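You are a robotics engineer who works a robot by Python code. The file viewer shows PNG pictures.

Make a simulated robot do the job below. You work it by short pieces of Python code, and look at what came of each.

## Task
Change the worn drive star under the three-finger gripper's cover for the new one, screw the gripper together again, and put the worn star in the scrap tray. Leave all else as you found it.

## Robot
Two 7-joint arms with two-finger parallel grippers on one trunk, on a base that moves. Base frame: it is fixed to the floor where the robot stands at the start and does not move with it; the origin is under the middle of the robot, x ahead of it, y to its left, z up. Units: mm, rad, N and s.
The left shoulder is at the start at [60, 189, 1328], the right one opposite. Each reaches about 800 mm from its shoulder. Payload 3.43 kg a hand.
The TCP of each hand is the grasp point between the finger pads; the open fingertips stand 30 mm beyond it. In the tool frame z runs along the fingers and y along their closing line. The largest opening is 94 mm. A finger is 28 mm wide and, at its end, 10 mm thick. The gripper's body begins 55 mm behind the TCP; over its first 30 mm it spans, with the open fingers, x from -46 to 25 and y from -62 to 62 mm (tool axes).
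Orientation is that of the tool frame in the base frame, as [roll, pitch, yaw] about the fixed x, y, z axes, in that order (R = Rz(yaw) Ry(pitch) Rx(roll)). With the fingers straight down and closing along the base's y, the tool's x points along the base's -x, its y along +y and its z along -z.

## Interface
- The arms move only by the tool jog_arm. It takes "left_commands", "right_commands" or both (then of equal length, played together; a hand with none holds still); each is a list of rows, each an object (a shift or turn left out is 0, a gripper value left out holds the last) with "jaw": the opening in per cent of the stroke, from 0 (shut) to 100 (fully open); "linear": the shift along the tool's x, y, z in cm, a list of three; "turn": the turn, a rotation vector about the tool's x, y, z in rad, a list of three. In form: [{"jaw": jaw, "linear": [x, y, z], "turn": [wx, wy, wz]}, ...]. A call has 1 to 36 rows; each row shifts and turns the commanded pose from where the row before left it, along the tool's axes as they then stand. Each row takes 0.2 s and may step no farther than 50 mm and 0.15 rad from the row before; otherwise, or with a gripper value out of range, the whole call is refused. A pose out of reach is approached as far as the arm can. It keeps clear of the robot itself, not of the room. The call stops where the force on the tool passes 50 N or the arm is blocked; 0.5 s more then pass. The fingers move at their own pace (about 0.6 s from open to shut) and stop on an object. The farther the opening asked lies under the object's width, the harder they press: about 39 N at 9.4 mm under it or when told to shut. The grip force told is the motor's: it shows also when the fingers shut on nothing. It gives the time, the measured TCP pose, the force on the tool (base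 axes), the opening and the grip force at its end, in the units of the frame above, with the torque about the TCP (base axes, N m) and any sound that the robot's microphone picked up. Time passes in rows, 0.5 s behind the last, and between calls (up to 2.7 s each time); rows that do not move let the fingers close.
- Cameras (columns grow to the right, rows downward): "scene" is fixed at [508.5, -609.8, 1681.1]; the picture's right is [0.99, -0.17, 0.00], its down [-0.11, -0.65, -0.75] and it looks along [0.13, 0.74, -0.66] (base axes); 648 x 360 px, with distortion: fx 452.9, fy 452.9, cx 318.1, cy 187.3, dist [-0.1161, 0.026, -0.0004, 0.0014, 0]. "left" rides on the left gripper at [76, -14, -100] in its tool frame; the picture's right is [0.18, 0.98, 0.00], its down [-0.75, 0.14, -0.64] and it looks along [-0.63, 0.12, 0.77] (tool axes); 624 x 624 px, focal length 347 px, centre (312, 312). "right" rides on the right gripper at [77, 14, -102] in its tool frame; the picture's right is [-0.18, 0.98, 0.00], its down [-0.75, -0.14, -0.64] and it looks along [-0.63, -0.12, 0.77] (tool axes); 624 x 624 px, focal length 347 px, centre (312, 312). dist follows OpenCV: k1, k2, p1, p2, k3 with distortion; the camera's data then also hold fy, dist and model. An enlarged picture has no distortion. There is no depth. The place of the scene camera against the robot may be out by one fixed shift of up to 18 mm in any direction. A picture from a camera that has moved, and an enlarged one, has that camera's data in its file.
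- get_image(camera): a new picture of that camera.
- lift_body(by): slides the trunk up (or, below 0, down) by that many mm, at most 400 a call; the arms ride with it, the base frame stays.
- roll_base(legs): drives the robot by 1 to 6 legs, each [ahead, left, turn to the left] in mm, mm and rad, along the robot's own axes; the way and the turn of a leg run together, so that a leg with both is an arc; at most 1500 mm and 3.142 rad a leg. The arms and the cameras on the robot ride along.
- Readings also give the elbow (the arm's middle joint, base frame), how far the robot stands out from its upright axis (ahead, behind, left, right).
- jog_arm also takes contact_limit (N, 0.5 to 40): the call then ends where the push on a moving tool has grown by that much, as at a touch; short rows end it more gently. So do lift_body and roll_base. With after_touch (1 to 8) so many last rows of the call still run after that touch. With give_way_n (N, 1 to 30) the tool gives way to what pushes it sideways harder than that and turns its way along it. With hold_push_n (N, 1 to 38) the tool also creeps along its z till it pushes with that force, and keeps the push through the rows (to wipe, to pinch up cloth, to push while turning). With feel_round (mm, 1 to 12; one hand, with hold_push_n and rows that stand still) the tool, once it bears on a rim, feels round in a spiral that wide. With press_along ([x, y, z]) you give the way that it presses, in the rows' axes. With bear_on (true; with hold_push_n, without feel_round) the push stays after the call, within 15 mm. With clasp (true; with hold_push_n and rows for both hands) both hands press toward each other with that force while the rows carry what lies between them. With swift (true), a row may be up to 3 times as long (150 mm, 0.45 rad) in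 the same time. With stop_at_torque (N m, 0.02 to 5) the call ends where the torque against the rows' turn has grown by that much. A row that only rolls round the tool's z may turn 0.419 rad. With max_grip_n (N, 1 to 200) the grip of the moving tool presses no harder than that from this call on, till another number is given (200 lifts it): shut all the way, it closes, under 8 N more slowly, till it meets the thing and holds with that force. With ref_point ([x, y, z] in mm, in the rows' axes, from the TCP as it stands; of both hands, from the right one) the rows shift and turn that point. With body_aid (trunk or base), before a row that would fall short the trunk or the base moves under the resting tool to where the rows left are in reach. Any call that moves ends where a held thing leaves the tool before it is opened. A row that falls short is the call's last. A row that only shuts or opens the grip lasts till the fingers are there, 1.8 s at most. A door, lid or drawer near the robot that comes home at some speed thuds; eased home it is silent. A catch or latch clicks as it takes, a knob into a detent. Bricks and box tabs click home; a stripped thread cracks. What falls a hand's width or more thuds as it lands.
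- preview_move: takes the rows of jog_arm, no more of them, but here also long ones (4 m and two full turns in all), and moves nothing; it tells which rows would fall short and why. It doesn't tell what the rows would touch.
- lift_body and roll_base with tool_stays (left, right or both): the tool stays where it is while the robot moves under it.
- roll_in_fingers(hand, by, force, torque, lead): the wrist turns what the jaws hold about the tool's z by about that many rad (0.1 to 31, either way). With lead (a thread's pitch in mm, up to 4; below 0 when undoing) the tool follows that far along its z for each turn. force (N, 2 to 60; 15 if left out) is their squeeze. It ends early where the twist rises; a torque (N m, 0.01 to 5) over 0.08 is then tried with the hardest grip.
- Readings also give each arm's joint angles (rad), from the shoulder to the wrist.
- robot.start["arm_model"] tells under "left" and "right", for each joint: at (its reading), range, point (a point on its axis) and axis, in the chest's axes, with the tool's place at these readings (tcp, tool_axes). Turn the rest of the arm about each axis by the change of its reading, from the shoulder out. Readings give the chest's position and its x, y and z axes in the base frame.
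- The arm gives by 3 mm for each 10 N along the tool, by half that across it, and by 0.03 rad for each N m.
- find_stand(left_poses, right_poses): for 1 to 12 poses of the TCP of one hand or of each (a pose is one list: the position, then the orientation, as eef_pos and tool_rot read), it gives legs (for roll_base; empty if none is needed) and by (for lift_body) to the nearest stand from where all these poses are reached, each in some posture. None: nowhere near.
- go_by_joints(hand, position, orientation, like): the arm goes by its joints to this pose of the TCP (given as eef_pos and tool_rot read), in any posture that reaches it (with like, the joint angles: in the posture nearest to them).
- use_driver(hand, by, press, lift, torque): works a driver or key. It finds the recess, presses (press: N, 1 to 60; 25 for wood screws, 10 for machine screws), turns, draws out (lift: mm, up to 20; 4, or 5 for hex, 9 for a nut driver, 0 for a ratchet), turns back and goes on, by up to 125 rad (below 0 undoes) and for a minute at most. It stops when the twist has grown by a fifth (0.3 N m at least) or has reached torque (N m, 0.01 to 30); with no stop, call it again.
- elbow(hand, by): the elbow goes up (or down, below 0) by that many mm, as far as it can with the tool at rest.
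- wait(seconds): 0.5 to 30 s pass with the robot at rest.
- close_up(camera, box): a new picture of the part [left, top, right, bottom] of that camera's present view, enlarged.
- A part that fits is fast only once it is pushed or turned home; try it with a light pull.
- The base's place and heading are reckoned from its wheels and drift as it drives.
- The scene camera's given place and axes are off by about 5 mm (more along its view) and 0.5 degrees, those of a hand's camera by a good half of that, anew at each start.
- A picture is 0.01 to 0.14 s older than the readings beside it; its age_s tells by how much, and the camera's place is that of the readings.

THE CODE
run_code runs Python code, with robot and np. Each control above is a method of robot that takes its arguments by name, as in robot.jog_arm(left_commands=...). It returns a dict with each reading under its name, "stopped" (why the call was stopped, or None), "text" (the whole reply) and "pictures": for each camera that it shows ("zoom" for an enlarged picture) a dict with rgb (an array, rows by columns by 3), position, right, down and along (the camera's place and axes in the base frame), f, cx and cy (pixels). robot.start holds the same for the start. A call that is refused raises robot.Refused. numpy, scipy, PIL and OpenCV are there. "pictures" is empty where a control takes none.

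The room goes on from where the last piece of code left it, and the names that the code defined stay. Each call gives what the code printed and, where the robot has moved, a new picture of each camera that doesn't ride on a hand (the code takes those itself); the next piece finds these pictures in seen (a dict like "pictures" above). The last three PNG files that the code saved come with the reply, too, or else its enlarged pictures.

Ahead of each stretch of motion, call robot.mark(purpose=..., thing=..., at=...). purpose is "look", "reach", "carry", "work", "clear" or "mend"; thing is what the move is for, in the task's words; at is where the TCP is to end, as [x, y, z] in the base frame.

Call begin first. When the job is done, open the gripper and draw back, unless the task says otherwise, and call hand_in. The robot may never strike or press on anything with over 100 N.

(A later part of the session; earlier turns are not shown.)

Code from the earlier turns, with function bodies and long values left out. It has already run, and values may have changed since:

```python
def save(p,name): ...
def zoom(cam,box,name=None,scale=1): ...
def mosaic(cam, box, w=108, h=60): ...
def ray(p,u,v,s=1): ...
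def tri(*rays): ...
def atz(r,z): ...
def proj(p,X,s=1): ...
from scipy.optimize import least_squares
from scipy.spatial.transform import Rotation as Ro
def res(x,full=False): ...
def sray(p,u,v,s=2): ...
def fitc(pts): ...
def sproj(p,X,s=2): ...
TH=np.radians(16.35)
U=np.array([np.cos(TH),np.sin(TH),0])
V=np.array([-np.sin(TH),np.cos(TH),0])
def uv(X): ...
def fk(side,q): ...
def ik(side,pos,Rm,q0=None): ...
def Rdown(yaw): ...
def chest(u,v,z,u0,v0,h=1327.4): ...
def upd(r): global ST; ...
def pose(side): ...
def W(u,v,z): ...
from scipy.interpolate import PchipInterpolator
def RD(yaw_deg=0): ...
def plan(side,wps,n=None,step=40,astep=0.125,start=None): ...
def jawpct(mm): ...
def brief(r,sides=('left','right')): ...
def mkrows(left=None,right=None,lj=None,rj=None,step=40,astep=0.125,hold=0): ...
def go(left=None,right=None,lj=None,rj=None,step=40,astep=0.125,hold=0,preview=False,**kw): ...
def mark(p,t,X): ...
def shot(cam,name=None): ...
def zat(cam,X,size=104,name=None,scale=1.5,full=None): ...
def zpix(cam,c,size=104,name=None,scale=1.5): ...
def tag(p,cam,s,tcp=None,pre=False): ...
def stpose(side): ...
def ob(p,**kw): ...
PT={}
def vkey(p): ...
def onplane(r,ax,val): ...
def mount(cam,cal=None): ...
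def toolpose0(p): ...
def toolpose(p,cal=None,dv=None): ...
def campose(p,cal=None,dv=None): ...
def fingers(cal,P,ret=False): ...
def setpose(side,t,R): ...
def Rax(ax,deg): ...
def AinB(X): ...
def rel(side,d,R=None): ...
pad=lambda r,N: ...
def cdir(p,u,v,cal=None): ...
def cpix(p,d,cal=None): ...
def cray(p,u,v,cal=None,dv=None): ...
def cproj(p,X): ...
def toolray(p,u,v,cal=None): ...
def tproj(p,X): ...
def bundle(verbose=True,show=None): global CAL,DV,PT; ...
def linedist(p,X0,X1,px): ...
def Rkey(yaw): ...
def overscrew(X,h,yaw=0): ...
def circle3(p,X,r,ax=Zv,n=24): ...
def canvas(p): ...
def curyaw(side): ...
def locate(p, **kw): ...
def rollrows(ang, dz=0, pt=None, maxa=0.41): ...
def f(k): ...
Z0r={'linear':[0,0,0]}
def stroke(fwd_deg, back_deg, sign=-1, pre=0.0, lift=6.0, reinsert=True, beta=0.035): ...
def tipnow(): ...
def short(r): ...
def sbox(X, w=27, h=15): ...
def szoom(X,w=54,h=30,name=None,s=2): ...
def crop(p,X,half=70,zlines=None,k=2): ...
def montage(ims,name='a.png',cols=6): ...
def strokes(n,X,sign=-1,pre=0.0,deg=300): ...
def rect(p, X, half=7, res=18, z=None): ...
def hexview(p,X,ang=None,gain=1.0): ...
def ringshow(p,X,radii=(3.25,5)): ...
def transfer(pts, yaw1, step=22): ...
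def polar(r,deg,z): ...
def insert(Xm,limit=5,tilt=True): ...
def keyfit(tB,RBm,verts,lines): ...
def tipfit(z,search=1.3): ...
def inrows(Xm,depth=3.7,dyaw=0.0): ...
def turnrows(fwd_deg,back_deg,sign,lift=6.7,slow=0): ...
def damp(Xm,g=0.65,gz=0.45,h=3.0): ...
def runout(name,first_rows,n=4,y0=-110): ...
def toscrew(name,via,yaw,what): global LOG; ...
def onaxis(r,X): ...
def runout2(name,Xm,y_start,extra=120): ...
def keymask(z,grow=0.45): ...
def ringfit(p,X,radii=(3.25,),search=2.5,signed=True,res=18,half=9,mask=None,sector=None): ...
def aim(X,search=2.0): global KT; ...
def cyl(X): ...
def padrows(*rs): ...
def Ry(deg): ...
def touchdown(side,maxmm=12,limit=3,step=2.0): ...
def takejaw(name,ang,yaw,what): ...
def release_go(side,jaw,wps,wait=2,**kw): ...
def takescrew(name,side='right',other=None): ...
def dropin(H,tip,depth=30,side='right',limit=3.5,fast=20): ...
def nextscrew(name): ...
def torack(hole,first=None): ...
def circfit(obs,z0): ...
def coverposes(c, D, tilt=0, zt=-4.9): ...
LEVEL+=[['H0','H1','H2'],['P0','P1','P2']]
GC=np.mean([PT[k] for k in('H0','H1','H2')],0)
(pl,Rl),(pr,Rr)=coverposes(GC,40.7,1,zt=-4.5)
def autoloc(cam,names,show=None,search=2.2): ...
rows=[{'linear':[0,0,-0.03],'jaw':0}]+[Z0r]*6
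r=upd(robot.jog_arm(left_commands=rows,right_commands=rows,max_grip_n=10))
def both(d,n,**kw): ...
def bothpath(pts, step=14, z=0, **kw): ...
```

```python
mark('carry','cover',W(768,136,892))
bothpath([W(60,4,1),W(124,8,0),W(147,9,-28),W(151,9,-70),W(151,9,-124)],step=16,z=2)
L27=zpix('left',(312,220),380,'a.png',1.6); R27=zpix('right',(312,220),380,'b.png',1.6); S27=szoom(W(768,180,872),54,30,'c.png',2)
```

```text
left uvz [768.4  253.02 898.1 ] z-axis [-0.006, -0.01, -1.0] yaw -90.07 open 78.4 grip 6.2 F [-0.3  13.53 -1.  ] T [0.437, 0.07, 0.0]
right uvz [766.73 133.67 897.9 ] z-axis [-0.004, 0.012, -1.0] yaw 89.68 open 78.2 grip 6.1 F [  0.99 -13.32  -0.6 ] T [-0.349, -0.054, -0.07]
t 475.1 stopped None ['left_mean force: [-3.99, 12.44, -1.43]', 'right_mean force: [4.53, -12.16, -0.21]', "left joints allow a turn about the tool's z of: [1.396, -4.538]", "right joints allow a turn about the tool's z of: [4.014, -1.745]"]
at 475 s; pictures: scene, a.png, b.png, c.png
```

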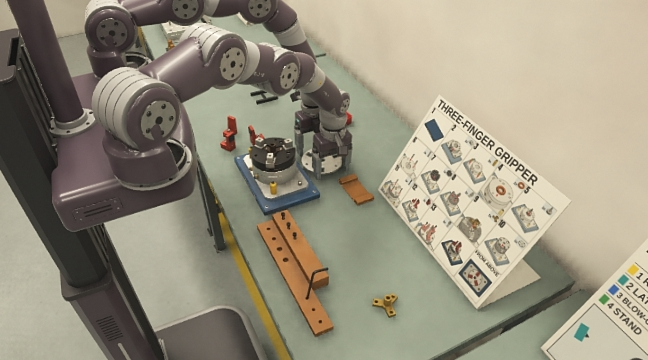

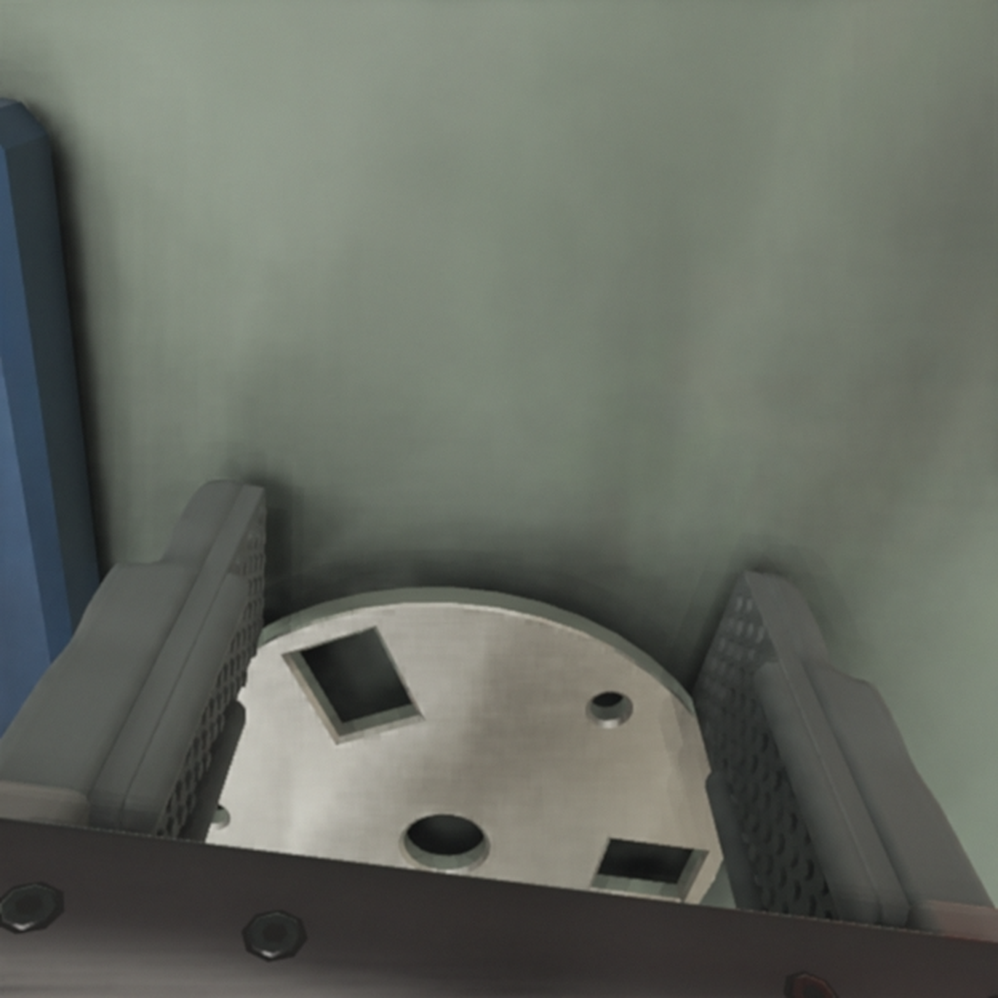

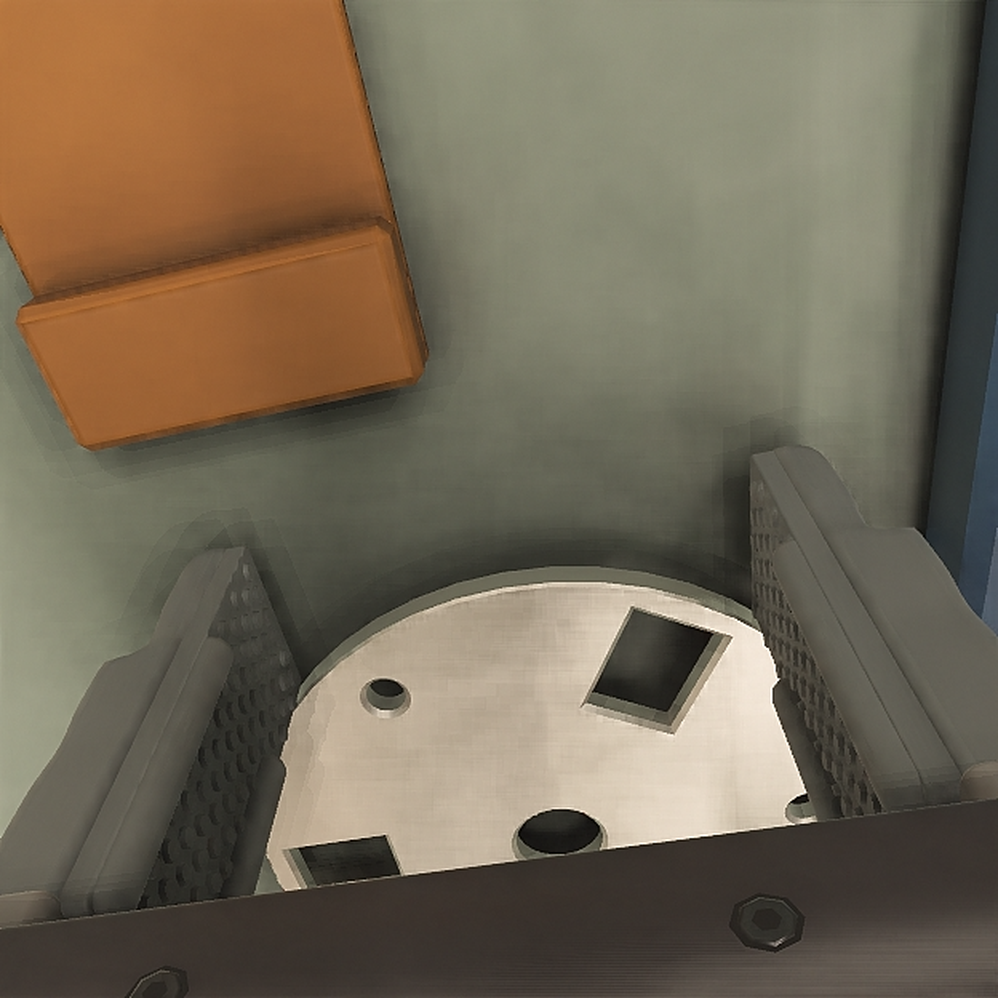

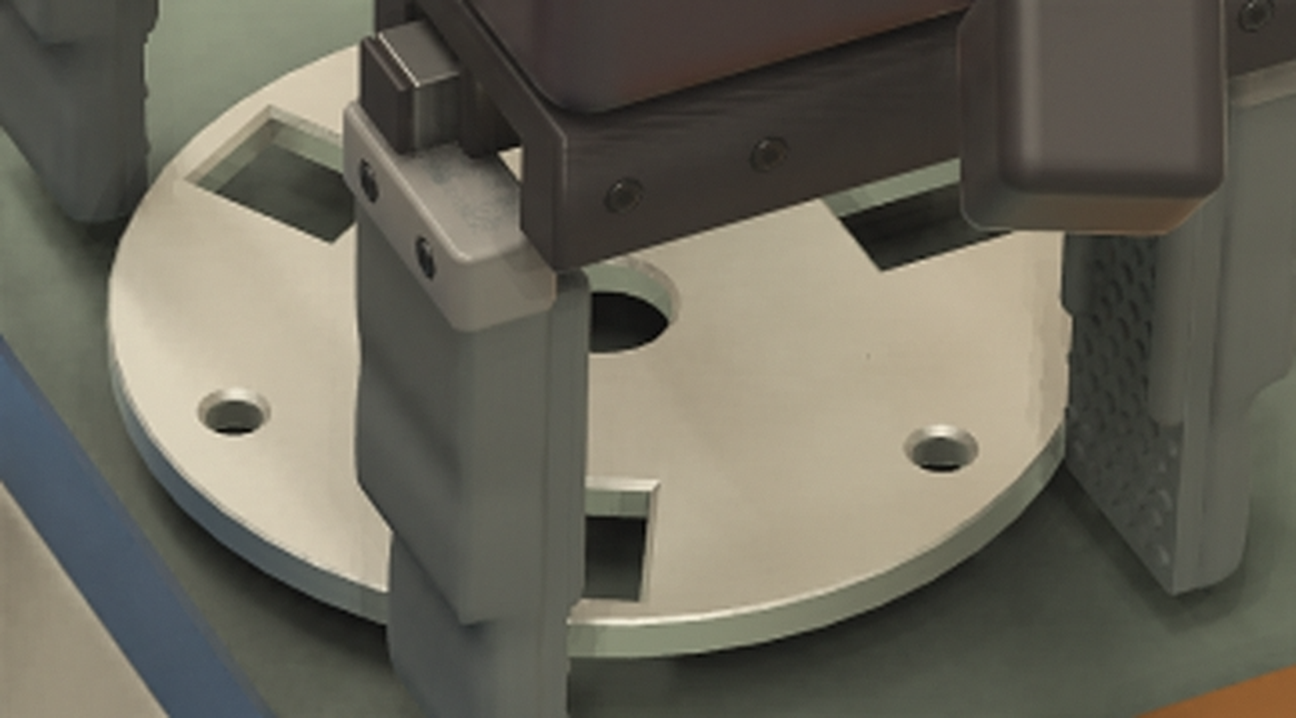

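```python
r=bothpath([[0,0,-10]],step=1.3,contact_limit=2.5)
COV1=(pose('left'),pose('right'))
if r['stopped']:
    mark('clear','cover',pose('right')[0]+[0,0,60])
    rows=[{'jaw':jawpct(83)},{'jaw':jawpct(88)},{'jaw':100},Z0r]
    r=upd(robot.jog_arm(left_commands=rows,right_commands=rows)); brief(r)
COV2=(pose('left'),pose('right'))
L28=zpix('left',(312,220),380,None,1.6); R28=zpix('right',(312,220),380,'b.png',1.6); S28=szoom(W(617,185,965),54,30,'c.png',2)
```

```text
left uvz [767.69 253.44 893.1 ] z-axis [-0.005, -0.001, -1.0] yaw -89.84 open 76.2 grip 4.3 F [-0.75  5.95  2.  ] T [0.155, -0.077, 0.0]
right uvz [768.16 132.83 890.7 ] z-axis [-0.001, 0.007, -1.0] yaw 89.74 open 75.8 grip 4.1 F [ 0.37 -5.84  0.1 ] T [-0.157, -0.037, -0.01]
t 477.1 stopped stopped in row 8 (left hand): the force on the tool changed by as much as was asked; the commanded pose now lies on the row's line, as far along as the tool got ["left joints allow a turn about the tool's z of: [1.396, -4.538]", "right joints allow a turn about the tool's z of: [4.014, -1.745]", "stopped in row 8 (left hand): the force on the tool changed by as much as was asked; the commanded pose now lies on the row's line, as far along as the tool got"]
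left uvz [767.94 251.8  892.7 ] z-axis [-0.004, -0.014, -1.0] yaw -89.89 open 93.8 grip 0.0 F [ 0.07 -0.12 -0.7 ] T [-0.016, 0.015, 0.0]
right uvz [768.04 133.49 891.1 ] z-axis [-0.001, 0.009, -1.0] yaw 89.74 open 94.0 grip 0.0 F [ 0.  0. -1.] T [0.004, -0.022, -0.02]
t 478.3 stopped None ['left_mean force: [-0.31, 1.29, -0.02]', 'right_mean force: [0.14, -1.42, 0.3]', "left joints allow a turn about the tool's z of: [1.396, -4.538]", "right joints allow a turn about the tool's z of: [4.014, -1.745]"]
at 478 s; pictures: scene, b.png, c.png
```

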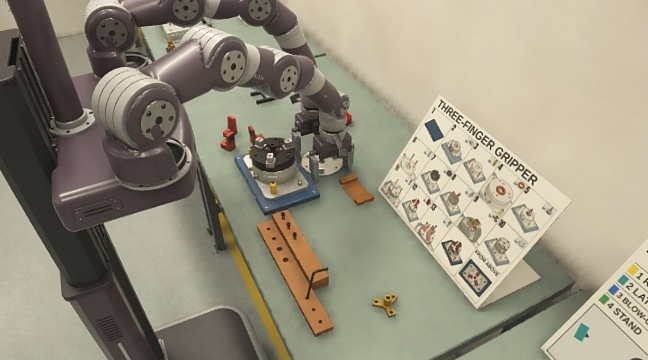

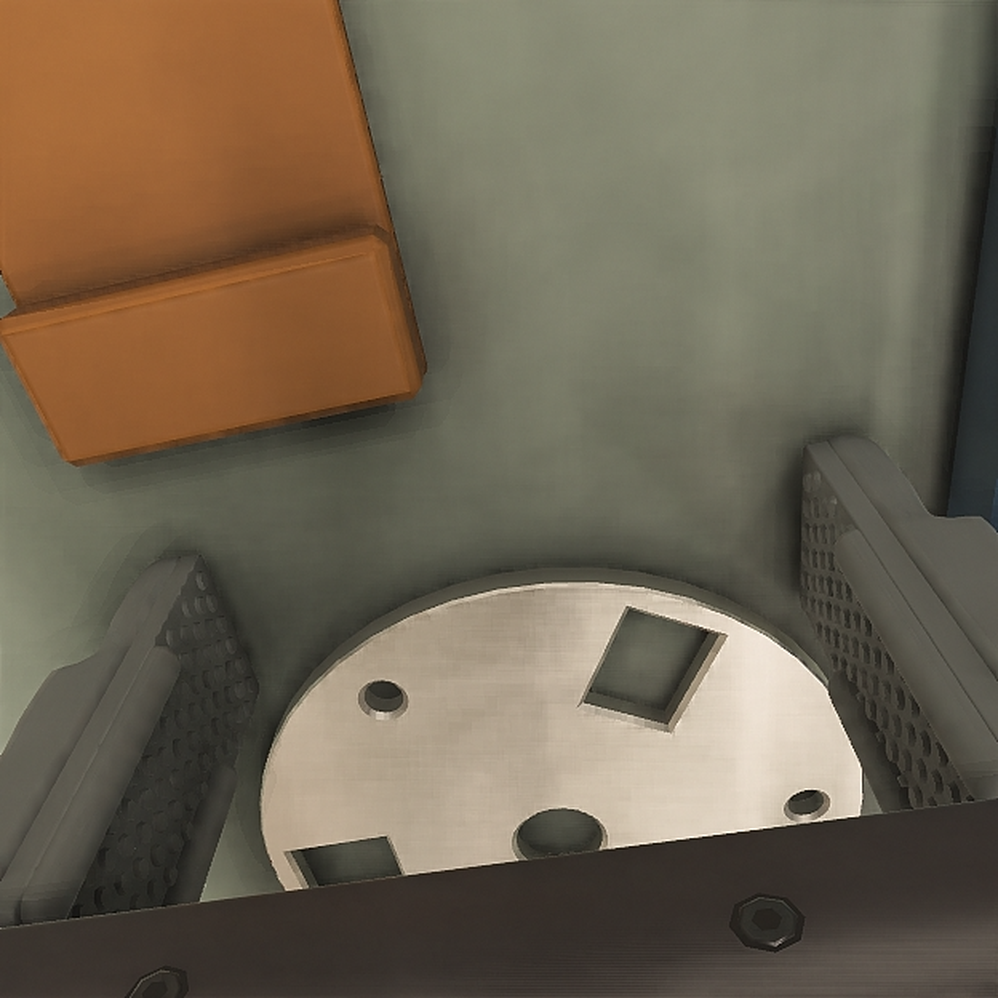

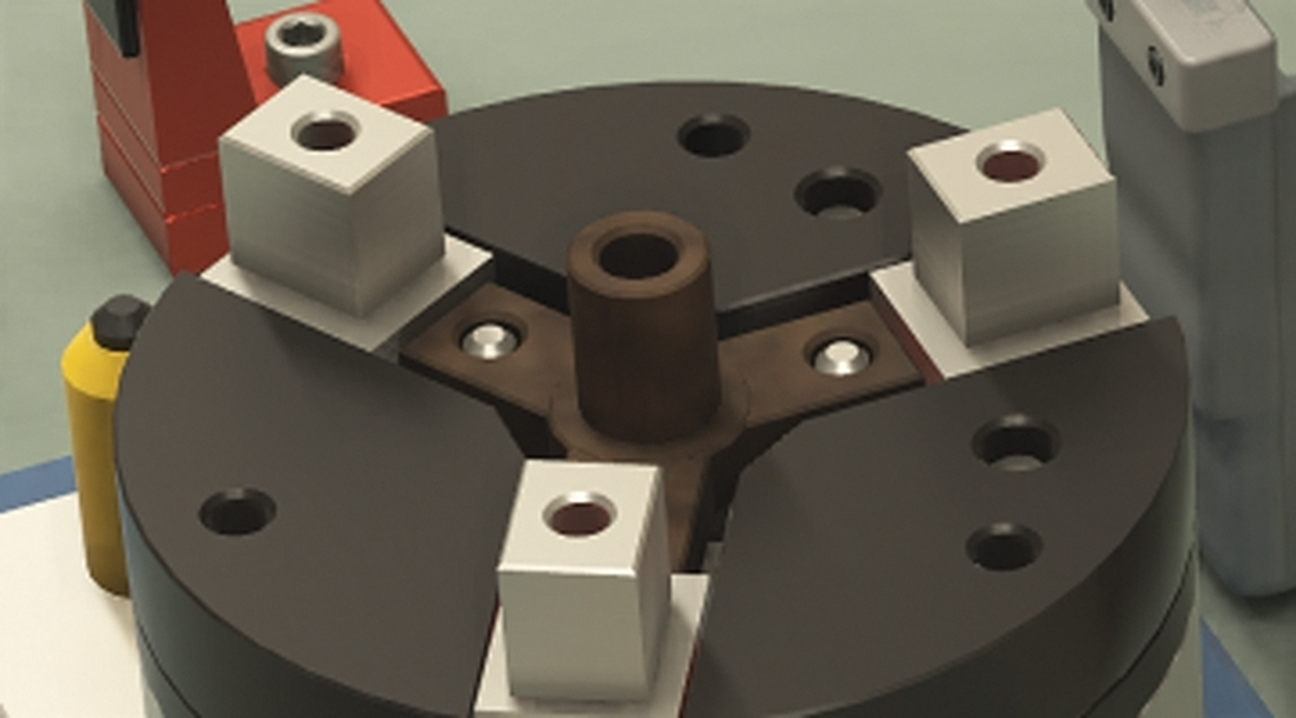

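```python
SC=np.mean([PT[k] for k in('s1','s2','s3')],0); sa=np.mean([np.degrees(np.arctan2(*(uv(PT[k]-SC)[[1,0]])))-a for k,a in(('s2',0),('s1',120),('s3',-120))]); print(uv(SC),sa,[np.linalg.norm(PT[k]-SC) for k in('s1','s2','s3')])
lp=pose('left')[0]; rp=pose('right')[0]
lw=[(lp+[0,0,45]+V*2,None),(W(757,252,1018),RD(-90)),(W(680,215,1036),None),(PT['hub']*[1,1,0]+[0,0,1024],None)]
rw=[(rp+[0,0,35]-V*6,None),(W(755,50,965),RD(88)),(W(705,-190,975),RD(40)),(SC*[1,1,0]+[0,0,935],RD(sa))]
go(left=lw,right=rw,preview=True)
mark('reach','worn drive star',PT['hub']*[1,1,0]+[0,0,996])
go(left=lw,right=rw,lj=(28,0.25),rj=(30,0.25),step=38)
L29=zat('left',PT['hub']-[0,0,20],240,'a.png',1.8); R29=zat('right',SC,200,'b.png',1.6)
```

```text
[ 677.4  -301.97  867.99] 22.031761408890862 [np.float64(22.97340829120981), np.float64(23.048557678393077), np.float64(23.014424397527446)]
15 rows: every row is in reach
left uvz [ 617.79  184.76 1022.7 ] z-axis [-0.003, 0.008, -1.0] yaw -90.24 open 40.0 grip 0.1 F [ 0.07 -0.12 -0.8 ] T [0.007, -0.012, 0.0]
right uvz [ 677.05 -302.42  933.9 ] z-axis [-0.003, -0.001, -1.0] yaw 21.9 open 40.1 grip 0.0 F [-0.28 -0.96 -0.6 ] T [-0.019, 0.006, 0.0]
t 482.8 stopped None ["left joints allow a turn about the tool's z of: [1.745, -4.189]", "right joints allow a turn about the tool's z of: [3.84, -2.094]"]
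at 483 s; pictures: scene, a.png, b.png
```

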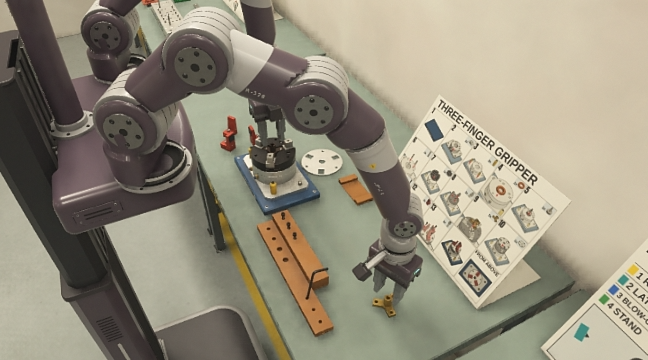

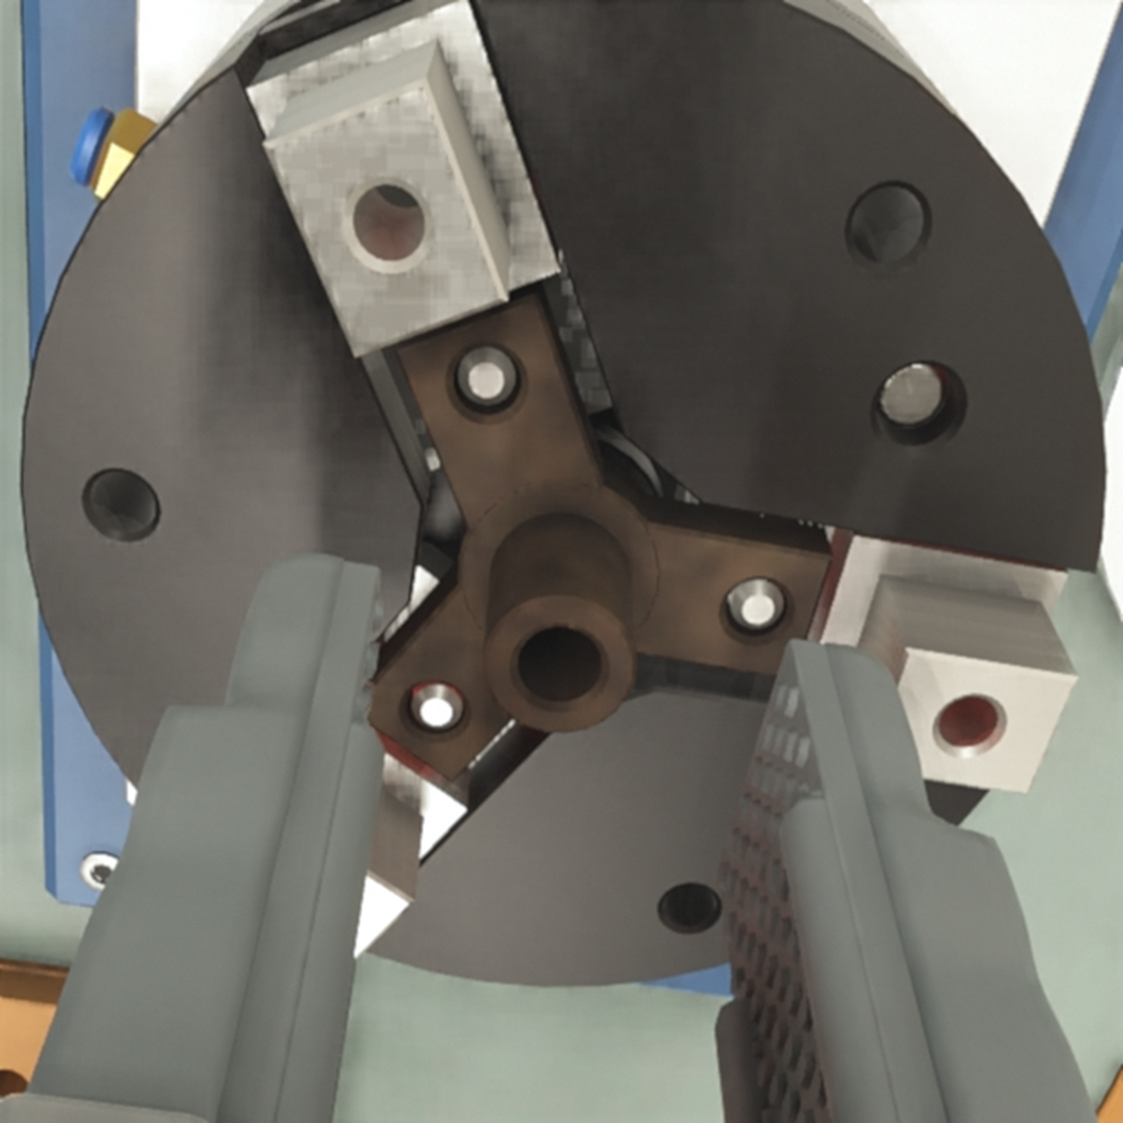

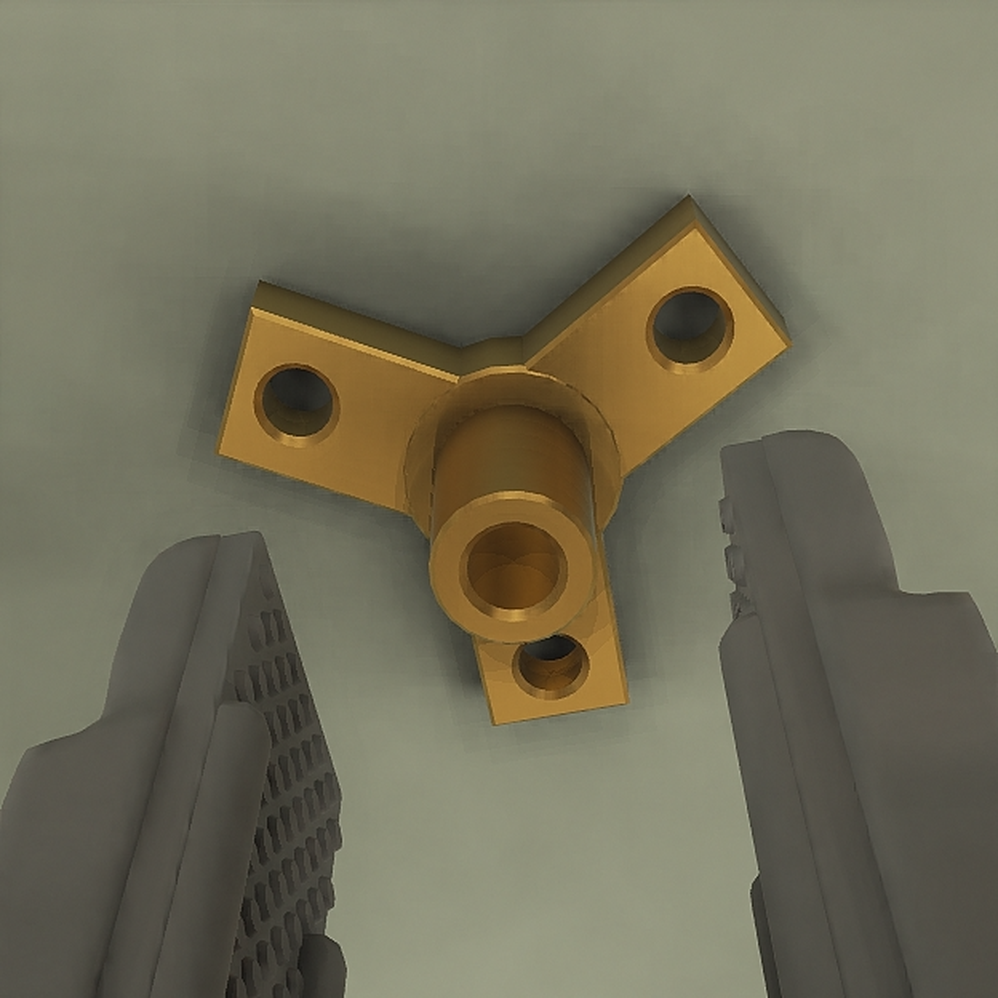

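```python
ob(S28,N1=(489,337),N0=(844,353),hub=(639,252),P1=(326,131),P0=(1010,161),P2=(579,514),G0=(237,511),G1=(1004,546),G2=(714,135),D1=(1016,441),D2=(838,191))
ob(L29,N1=(486,380),N0=(758,609),N2=(436,711),P1=(388,224),P0=(968,725),G0=(121,504),G2=(888,227),G1=(689,907),D2=(918,402),hub=(560,664))
ob(R29,s1=(689,331),s2=(551,666),s3=(297,406),shub=(513,572))
LEVEL+=[['G0','G1','G2','D2']]
bundle(show=['hub','N0','N1','G0','G1','G2','P0','P1','P2','s1','s2','s3','shub'])
PT['N2']=atz(cray(L29,436,711),PT['N0'][2]); print([cyl(PT[k]) for k in('N0','N1','N2','G0','G1','G2','hub')])
SC=np.mean([PT[k] for k in('s1','s2','s3')],0); sa=np.mean([np.degrees(np.arctan2(*(uv(PT[k]-SC)[[1,0]])))-a for k,a in(('s2',0),('s1',120),('s3',-120))]); print(uv(SC),sa)
setpose('left',*toolpose(L29)); setpose('right',*toolpose(R29))
gl=PT['hub']+[0,0,15]; gr=SC*[1,1,0]+[0,0,PT['shub'][2]+15]
c=mkrows(left=[(gl,RD(-90))],right=[(gr,RD(sa))],lj=26,rj=26,step=12)
for k in c: c[k]+=[{'jaw':0}]+[Z0r]*3
r=upd(robot.jog_arm(**c,max_grip_n=22)); brief(r)
STARG=(pose('left'),pose('right'))
R30=zat('right',SC,200,'b.png',1.6)
```

```text
cost 140.3 n 323 fl [-0.06  0.11  0.07]
left [-0.49  0.34 -9.99] [1.05 4.42 0.91]
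right [-0.52  2.88  0.61] [ 1.59 -2.19  3.04]
scene [-10.65  -4.    12.48] [-6.52 -1.7   4.66]
big [('C0', 'scene', [-0.37, 0.34]), ('C1', 'scene', [-0.36, 0.08]), ('J2', 'scene', [-0.36, 0.15]), ('hub', 'left', [0.03, -0.43]), ('Bfr', 'left', [-0.43, -0.08]), ('Bfl', 'left', [-0.15, 0.45]), ('hi3', 'left', [0.43, 0.15]), ('s2', 'left', [-0.63, -0.25]), ('C1u', 'left', [-0.15, 0.39]), ('C2u', 'left', [0.09, 0.43]), ('Bfl', 'left', [0.37, -0.49]), ('C2u', 'right', [-0.47, 0.21]), ('P0', 'left', [-0.35, -0.06]), ('GL', 'left', [0.48, 0.21])]
dv [('r', 0.24, 0.6), ('r', 0.4, 0.7), ('r', 0.38, 0.3), ('r', 0.87, 0.5), ('r', 1.27, 1.3), ('r', 0.54, 0.5), ('r', 0.59, 1.4), ('r', 0.38, 0.4), ('r', 0.43, 0.9), ('r', 0.78, 0.4), ('r', 0.73, 1.4), ('r', 0.73, 1.1), ('r', 0.45, 0.6), ('r', 0.47, 0.1)]
hub [617.19 185.86 980.97]; N0 [640.43 185.59 959.71]; N1 [605.58 205.82 959.56]; G0 [568.38 185.86 961.33]; G1 [642.11 143.47 961.35]; G2 [642.1  228.42 961.32]; P0 [661.89 185.76 979.44]; P1 [594.76 224.58 979.32]; P2 [594.85 146.94 979.37]; s1 [ 659.48 -287.89  867.81]; s2 [ 698.96 -293.32  867.8 ]; s3 [ 674.42 -324.78  867.78]; shub [ 677.55 -302.04  888.97]; 
[(23.1, -0.2, 959.7), (23.3, 120.2, 959.6), (23.3, -119.9, 959.7), (48.9, 179.8, 961.3), (49.0, -59.6, 961.4), (49.4, 59.9, 961.3), (0.2, 122.8, 981.0)]
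[ 677.62 -302.    867.8 ] 22.084535863801847
left uvz [617.49 184.43 996.2 ] z-axis [0.003, -0.002, -1.0] yaw -89.61 open 15.6 grip 19.5 F [2.6 0.7 0.1] T [0.025, -0.091, -0.04]
right uvz [ 679.62 -301.09  905.  ] z-axis [-0.004, 0.002, -1.0] yaw 21.96 open 15.2 grip 22.4 F [ 0.62  0.34 -1.8 ] T [0.016, -0.015, 0.0]
t 486.4 stopped None ['left_mean force: [2.1, 1.43, -0.07]', 'right_mean force: [-0.23, 0.07, -0.08]', "left joints allow a turn about the tool's z of: [1.745, -6.283]", "right joints allow a turn about the tool's z of: [3.84, -2.094]"]
at 486 s; pictures: scene, b.png
```

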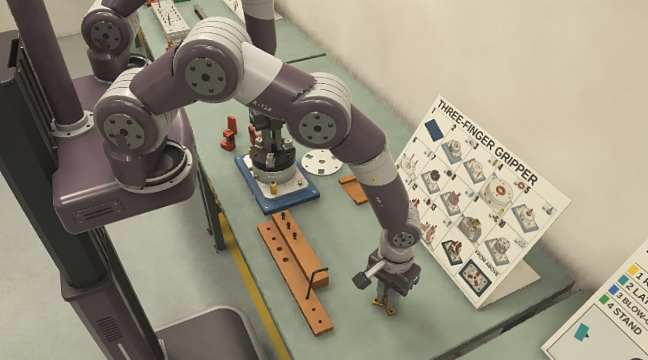

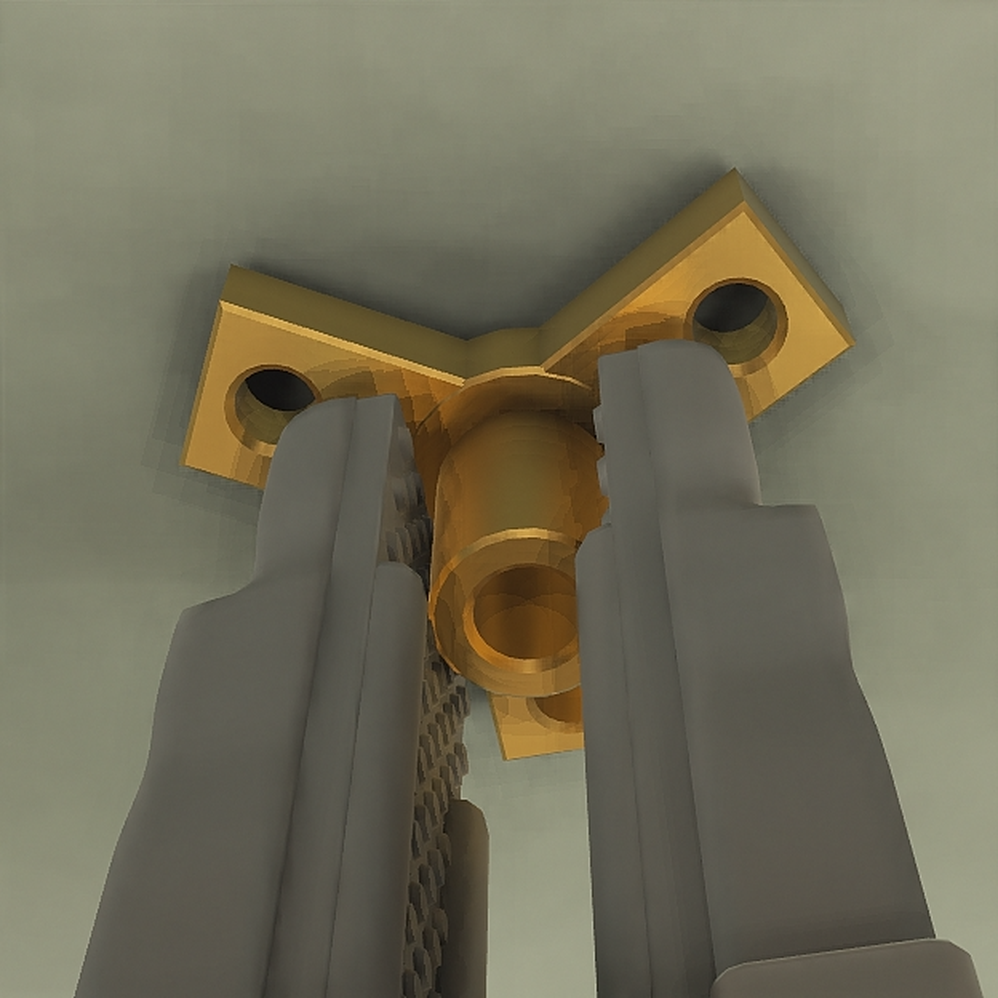

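```python
WS=W(735,385,0)
mark('carry','worn drive star',WS+[0,0,904])
R=RD(-90); rows=[{'linear':[float(x) for x in R.T@(U*0.04+V*0.012)]}]+[{'linear':[0,0,-0.3]}]*3+[{'linear':[0,0,-0.5]}]*6
r=upd(robot.jog_arm(left_commands=rows,contact_limit=8)); brief(r,['left'])
L31=zat('left',PT['hub']-[0,0,5],240,'a.png',1.5)
```

```text
left uvz [ 616.99  185.93 1035.6 ] z-axis [-0.001, -0.001, -1.0] yaw -89.67 open 15.6 grip 19.0 F [0.03 0.1  0.4 ] T [-0.004, 0.022, -0.03]
t 489.6 stopped None ["left joints allow a turn about the tool's z of: [1.745, -4.189]"]
at 490 s; pictures: scene, a.png
```

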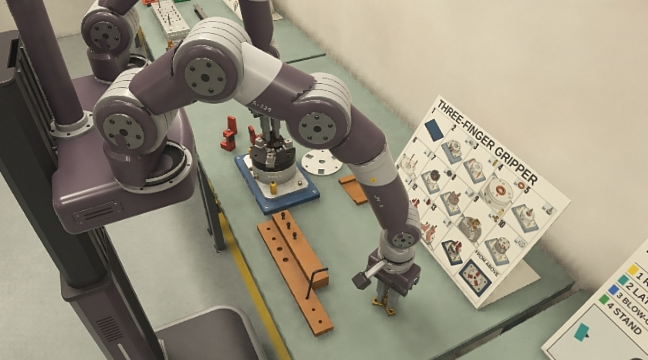

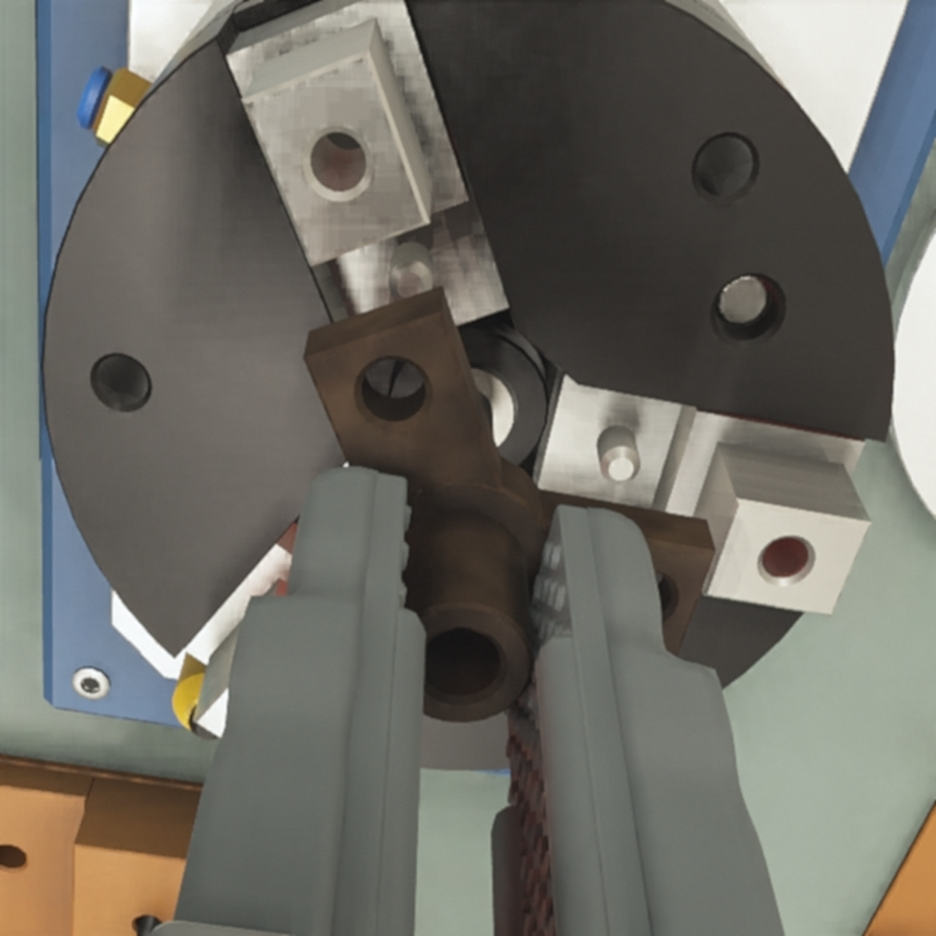

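```python
lp=pose('left')[0]; rp=pose('right')[0]
lw=[(W(640,240,1042),None),(W(715,360,1005),None),(WS+[0,0,945],None),(WS+[0,0,909],RD(-90))]
rw=[(rp+[0,0,30],None),(W(680,-230,1005),RD(16)),(W(640,60,1045),RD(3)),(GC*[1,1,0]+[0,0,1030],RD(0))]
go(left=lw,right=rw,step=40)
touchdown('left',12,limit=2.5); WSP=pose('left')
R31=zat('right',GC+[0,0,0],260,'a.png',1.9); S31=szoom(W(617,185,975),54,30,'c.png',2)
```

```text
left uvz [736.   386.96 909.6 ] z-axis [0.006, -0.002, -1.0] yaw -90.07 open 15.6 grip 19.2 F [-0.49  0.46 -1.4 ] T [0.0, 0.0, -0.04]
right uvz [ 614.63  185.69 1027.9 ] z-axis [0.004, -0.004, -1.0] yaw 0.24 open 15.2 grip 23.4 F [ 0.51 -0.04 -1.9 ] T [0.025, 0.014, -0.01]
t 494.0 stopped None ["left joints allow a turn about the tool's z of: [1.222, -4.712]", "right joints allow a turn about the tool's z of: [2.269, -3.665]"]
touch [736.28 386.88 904.3 ] F [-0.36  0.21 -1.8 ] stopped in row 4 (le
at 495 s; pictures: scene, a.png, c.png
```

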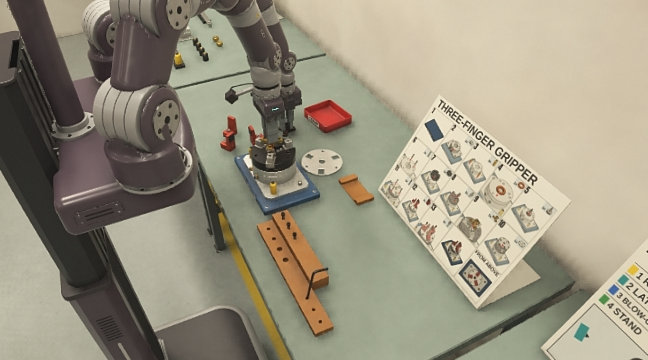

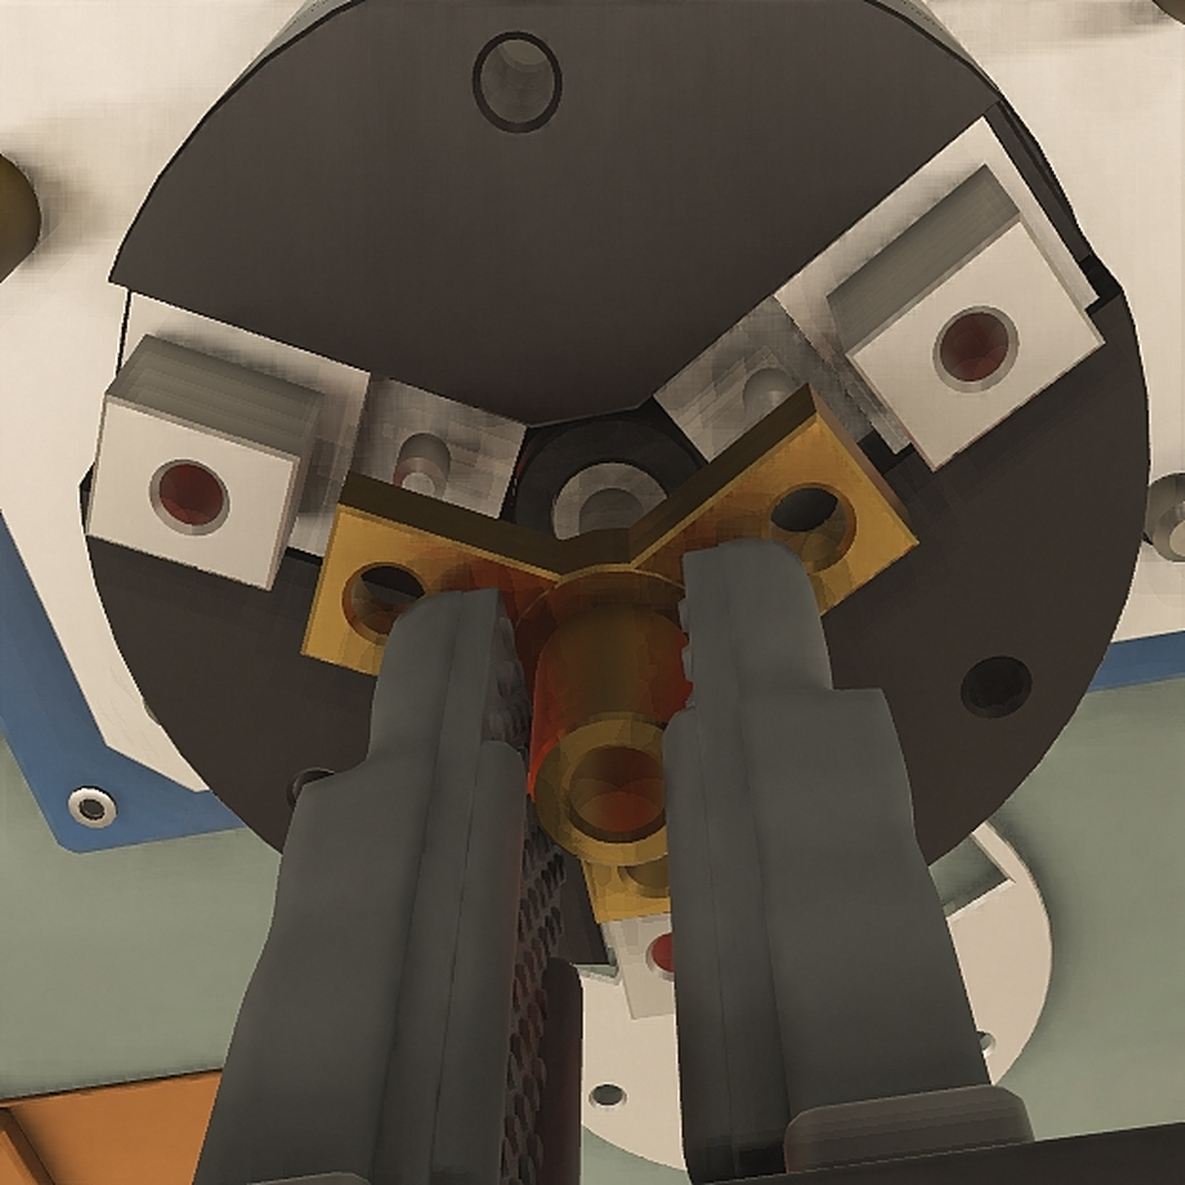

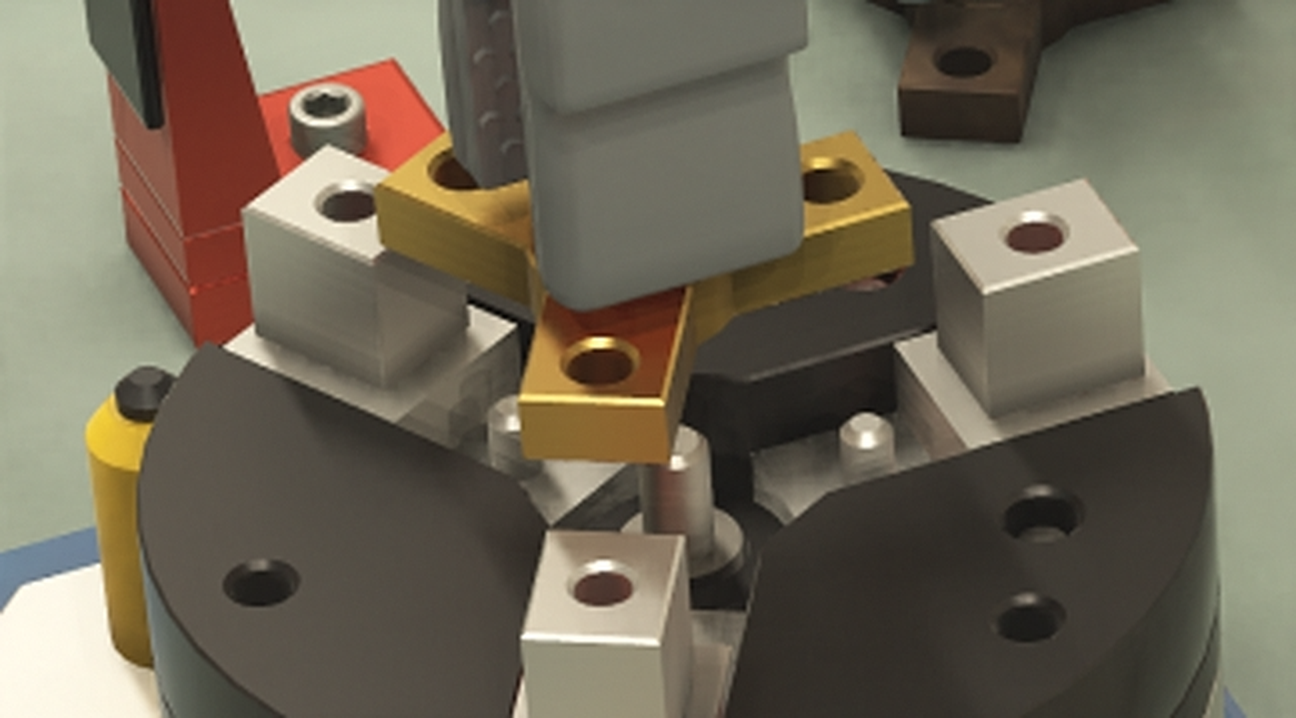

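```python
tB,RBm=locate(R31,G0=(517,81),P1=(976,348),P2=(189,497),G2=(996,686),Bfr=(92,807),N2=(419,484))
Rs0=Ro.from_euler('z',TH+np.radians(sa)).as_matrix()
M={k:Rs0.T@(atz(cray(R29,*px),SC[2]-0.4)-SC) for k,px in dict(a=(251,309),b=(218,452),c=(697,222),d=(791,346)).items()}
M.update({k:Rs0.T@(PT[j]-SC) for k,j in dict(h0='s2',h1='s1',h2='s3',hub='shub').items()}); print(M)
def fitbody(M,obs,X0,yaw0=0,tiltsig=0.02):
    def f(x):
        R=Ro.from_rotvec(x[3:]).as_matrix()@Ro.from_euler('z',TH+np.radians(yaw0)).as_matrix(); out=[]
        for p,k,px in obs: out+=list((cproj(p,X0+x[:3]+R@M[k])-px)/2)
        return out+list(x[3:5]/tiltsig)
    s=least_squares(f,np.zeros(6),loss='soft_l1'); print('pos',uv(X0+s.x[:3]),'rot deg (u,v,z)',np.degrees(uv(s.x[3:])),'res px',np.round(s.fun[:-2]*2,1))
    return X0+s.x[:3],Ro.from_rotvec(s.x[3:]).as_matrix()
print('scene check',cproj(S31,PT['P2'])-[602,583],cproj(S31,PT['P0'])-[1035,232],cproj(S31,PT['N0'])-[866,424],cproj(S31,PT['G0'])-[261,582])
Xs,Rs=fitbody(M,[(R31,'a',(338,508)),(R31,'b',(302,653)),(R31,'c',(818,411)),(R31,'d',(918,541)),(R31,'h1',(812,526)),(R31,'hub',(618,794)),(S31,'h2',(600,359)),(S31,'h0',(829,179))],tB-[0,0,36.5])
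print('in tool',RBm.T@(Xs-tB), 'pins centre',uv(np.mean([PT[k] for k in('N0','N1','N2')],0)),'hub was',uv(PT['hub']))
```

```text
locate dv [-0.4  -0.34 -0.27] res 1.75
{'a': array([-21.67, -21.8 ,  -0.4 ]), 'b': array([ -8.18, -29.28,  -0.4 ]), 'c': array([-21.51,  21.92,  -0.4 ]), 'd': array([-7.95, 29.61, -0.4 ]), 'h0': array([23.04,  0.02,  0.  ]), 'h1': array([-11.5 ,  19.89,   0.01]), 'h2': array([-11.53, -19.91,  -0.02]), 'hub': array([-0.08, -0.02, 21.17])}
scene check [0.7  1.72] [ 0.96 -0.57] [ 1.95 -0.35] [-0.53 -0.09]
pos [614.74 186.91 993.4 ] rot deg (u,v,z) [-0.09  0.38  0.77] res px [ 0.2 -1.4  4.8 -1.6 -1.2  3.1 -1.5 -0.1 -4.4  0.7  1.5 -0.3  1.1 -1.3 -4.8 -0.4]
in tool [ 0.15  0.12 35.75] pins centre [617.23 185.64 959.66] hub was [617.19 185.86 980.97]
at 495 s; pictures: none, as the robot has not moved
```

```python
print('rod top',onaxis(cray(S31,676,440),GC),'shoulder',onaxis(cray(S31,681,540),GC))
CEN=W(617.22,185.75,0); SIN=RBm.T@(Xs-tB); RIN=RBm.T@Rs
setpose('right',tB,RBm)
Rt=Ro.from_matrix(Rs.T@RBm).as_matrix()
mark('carry','new drive star',CEN+[0,0,995.6])
go(right=[(CEN+[0,0,977]-Rt@SIN,Rt)],lj=30,step=9)
R32=zat('right',GC+[0,0,0],260,'a.png',1.9); S32=szoom(W(617,185,975),54,30,'c.png',2)
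```

```text
rod top (np.float64(-2.3), 0.16) shoulder (np.float64(-16.32), 0.0)
right uvz [ 616.19  185.33 1012.5 ] z-axis [0.013, -0.002, -1.0] yaw -0.33 open 15.2 grip 23.3 F [ 0.35 -0.94 -0.7 ] T [0.007, -0.012, -0.01]
left uvz [735.3  386.02 903.9 ] z-axis [0.004, -0.002, -1.0] yaw -90.07 open 29.2 grip 0.0 F [-0.07  0.12  0.6 ] T [-0.024, 0.059, 0.0]
t 496.4 stopped None ["left joints allow a turn about the tool's z of: [1.222, -4.712]", "right joints allow a turn about the tool's z of: [2.094, -3.665]"]
at 496 s; pictures: scene, a.png, c.png
```

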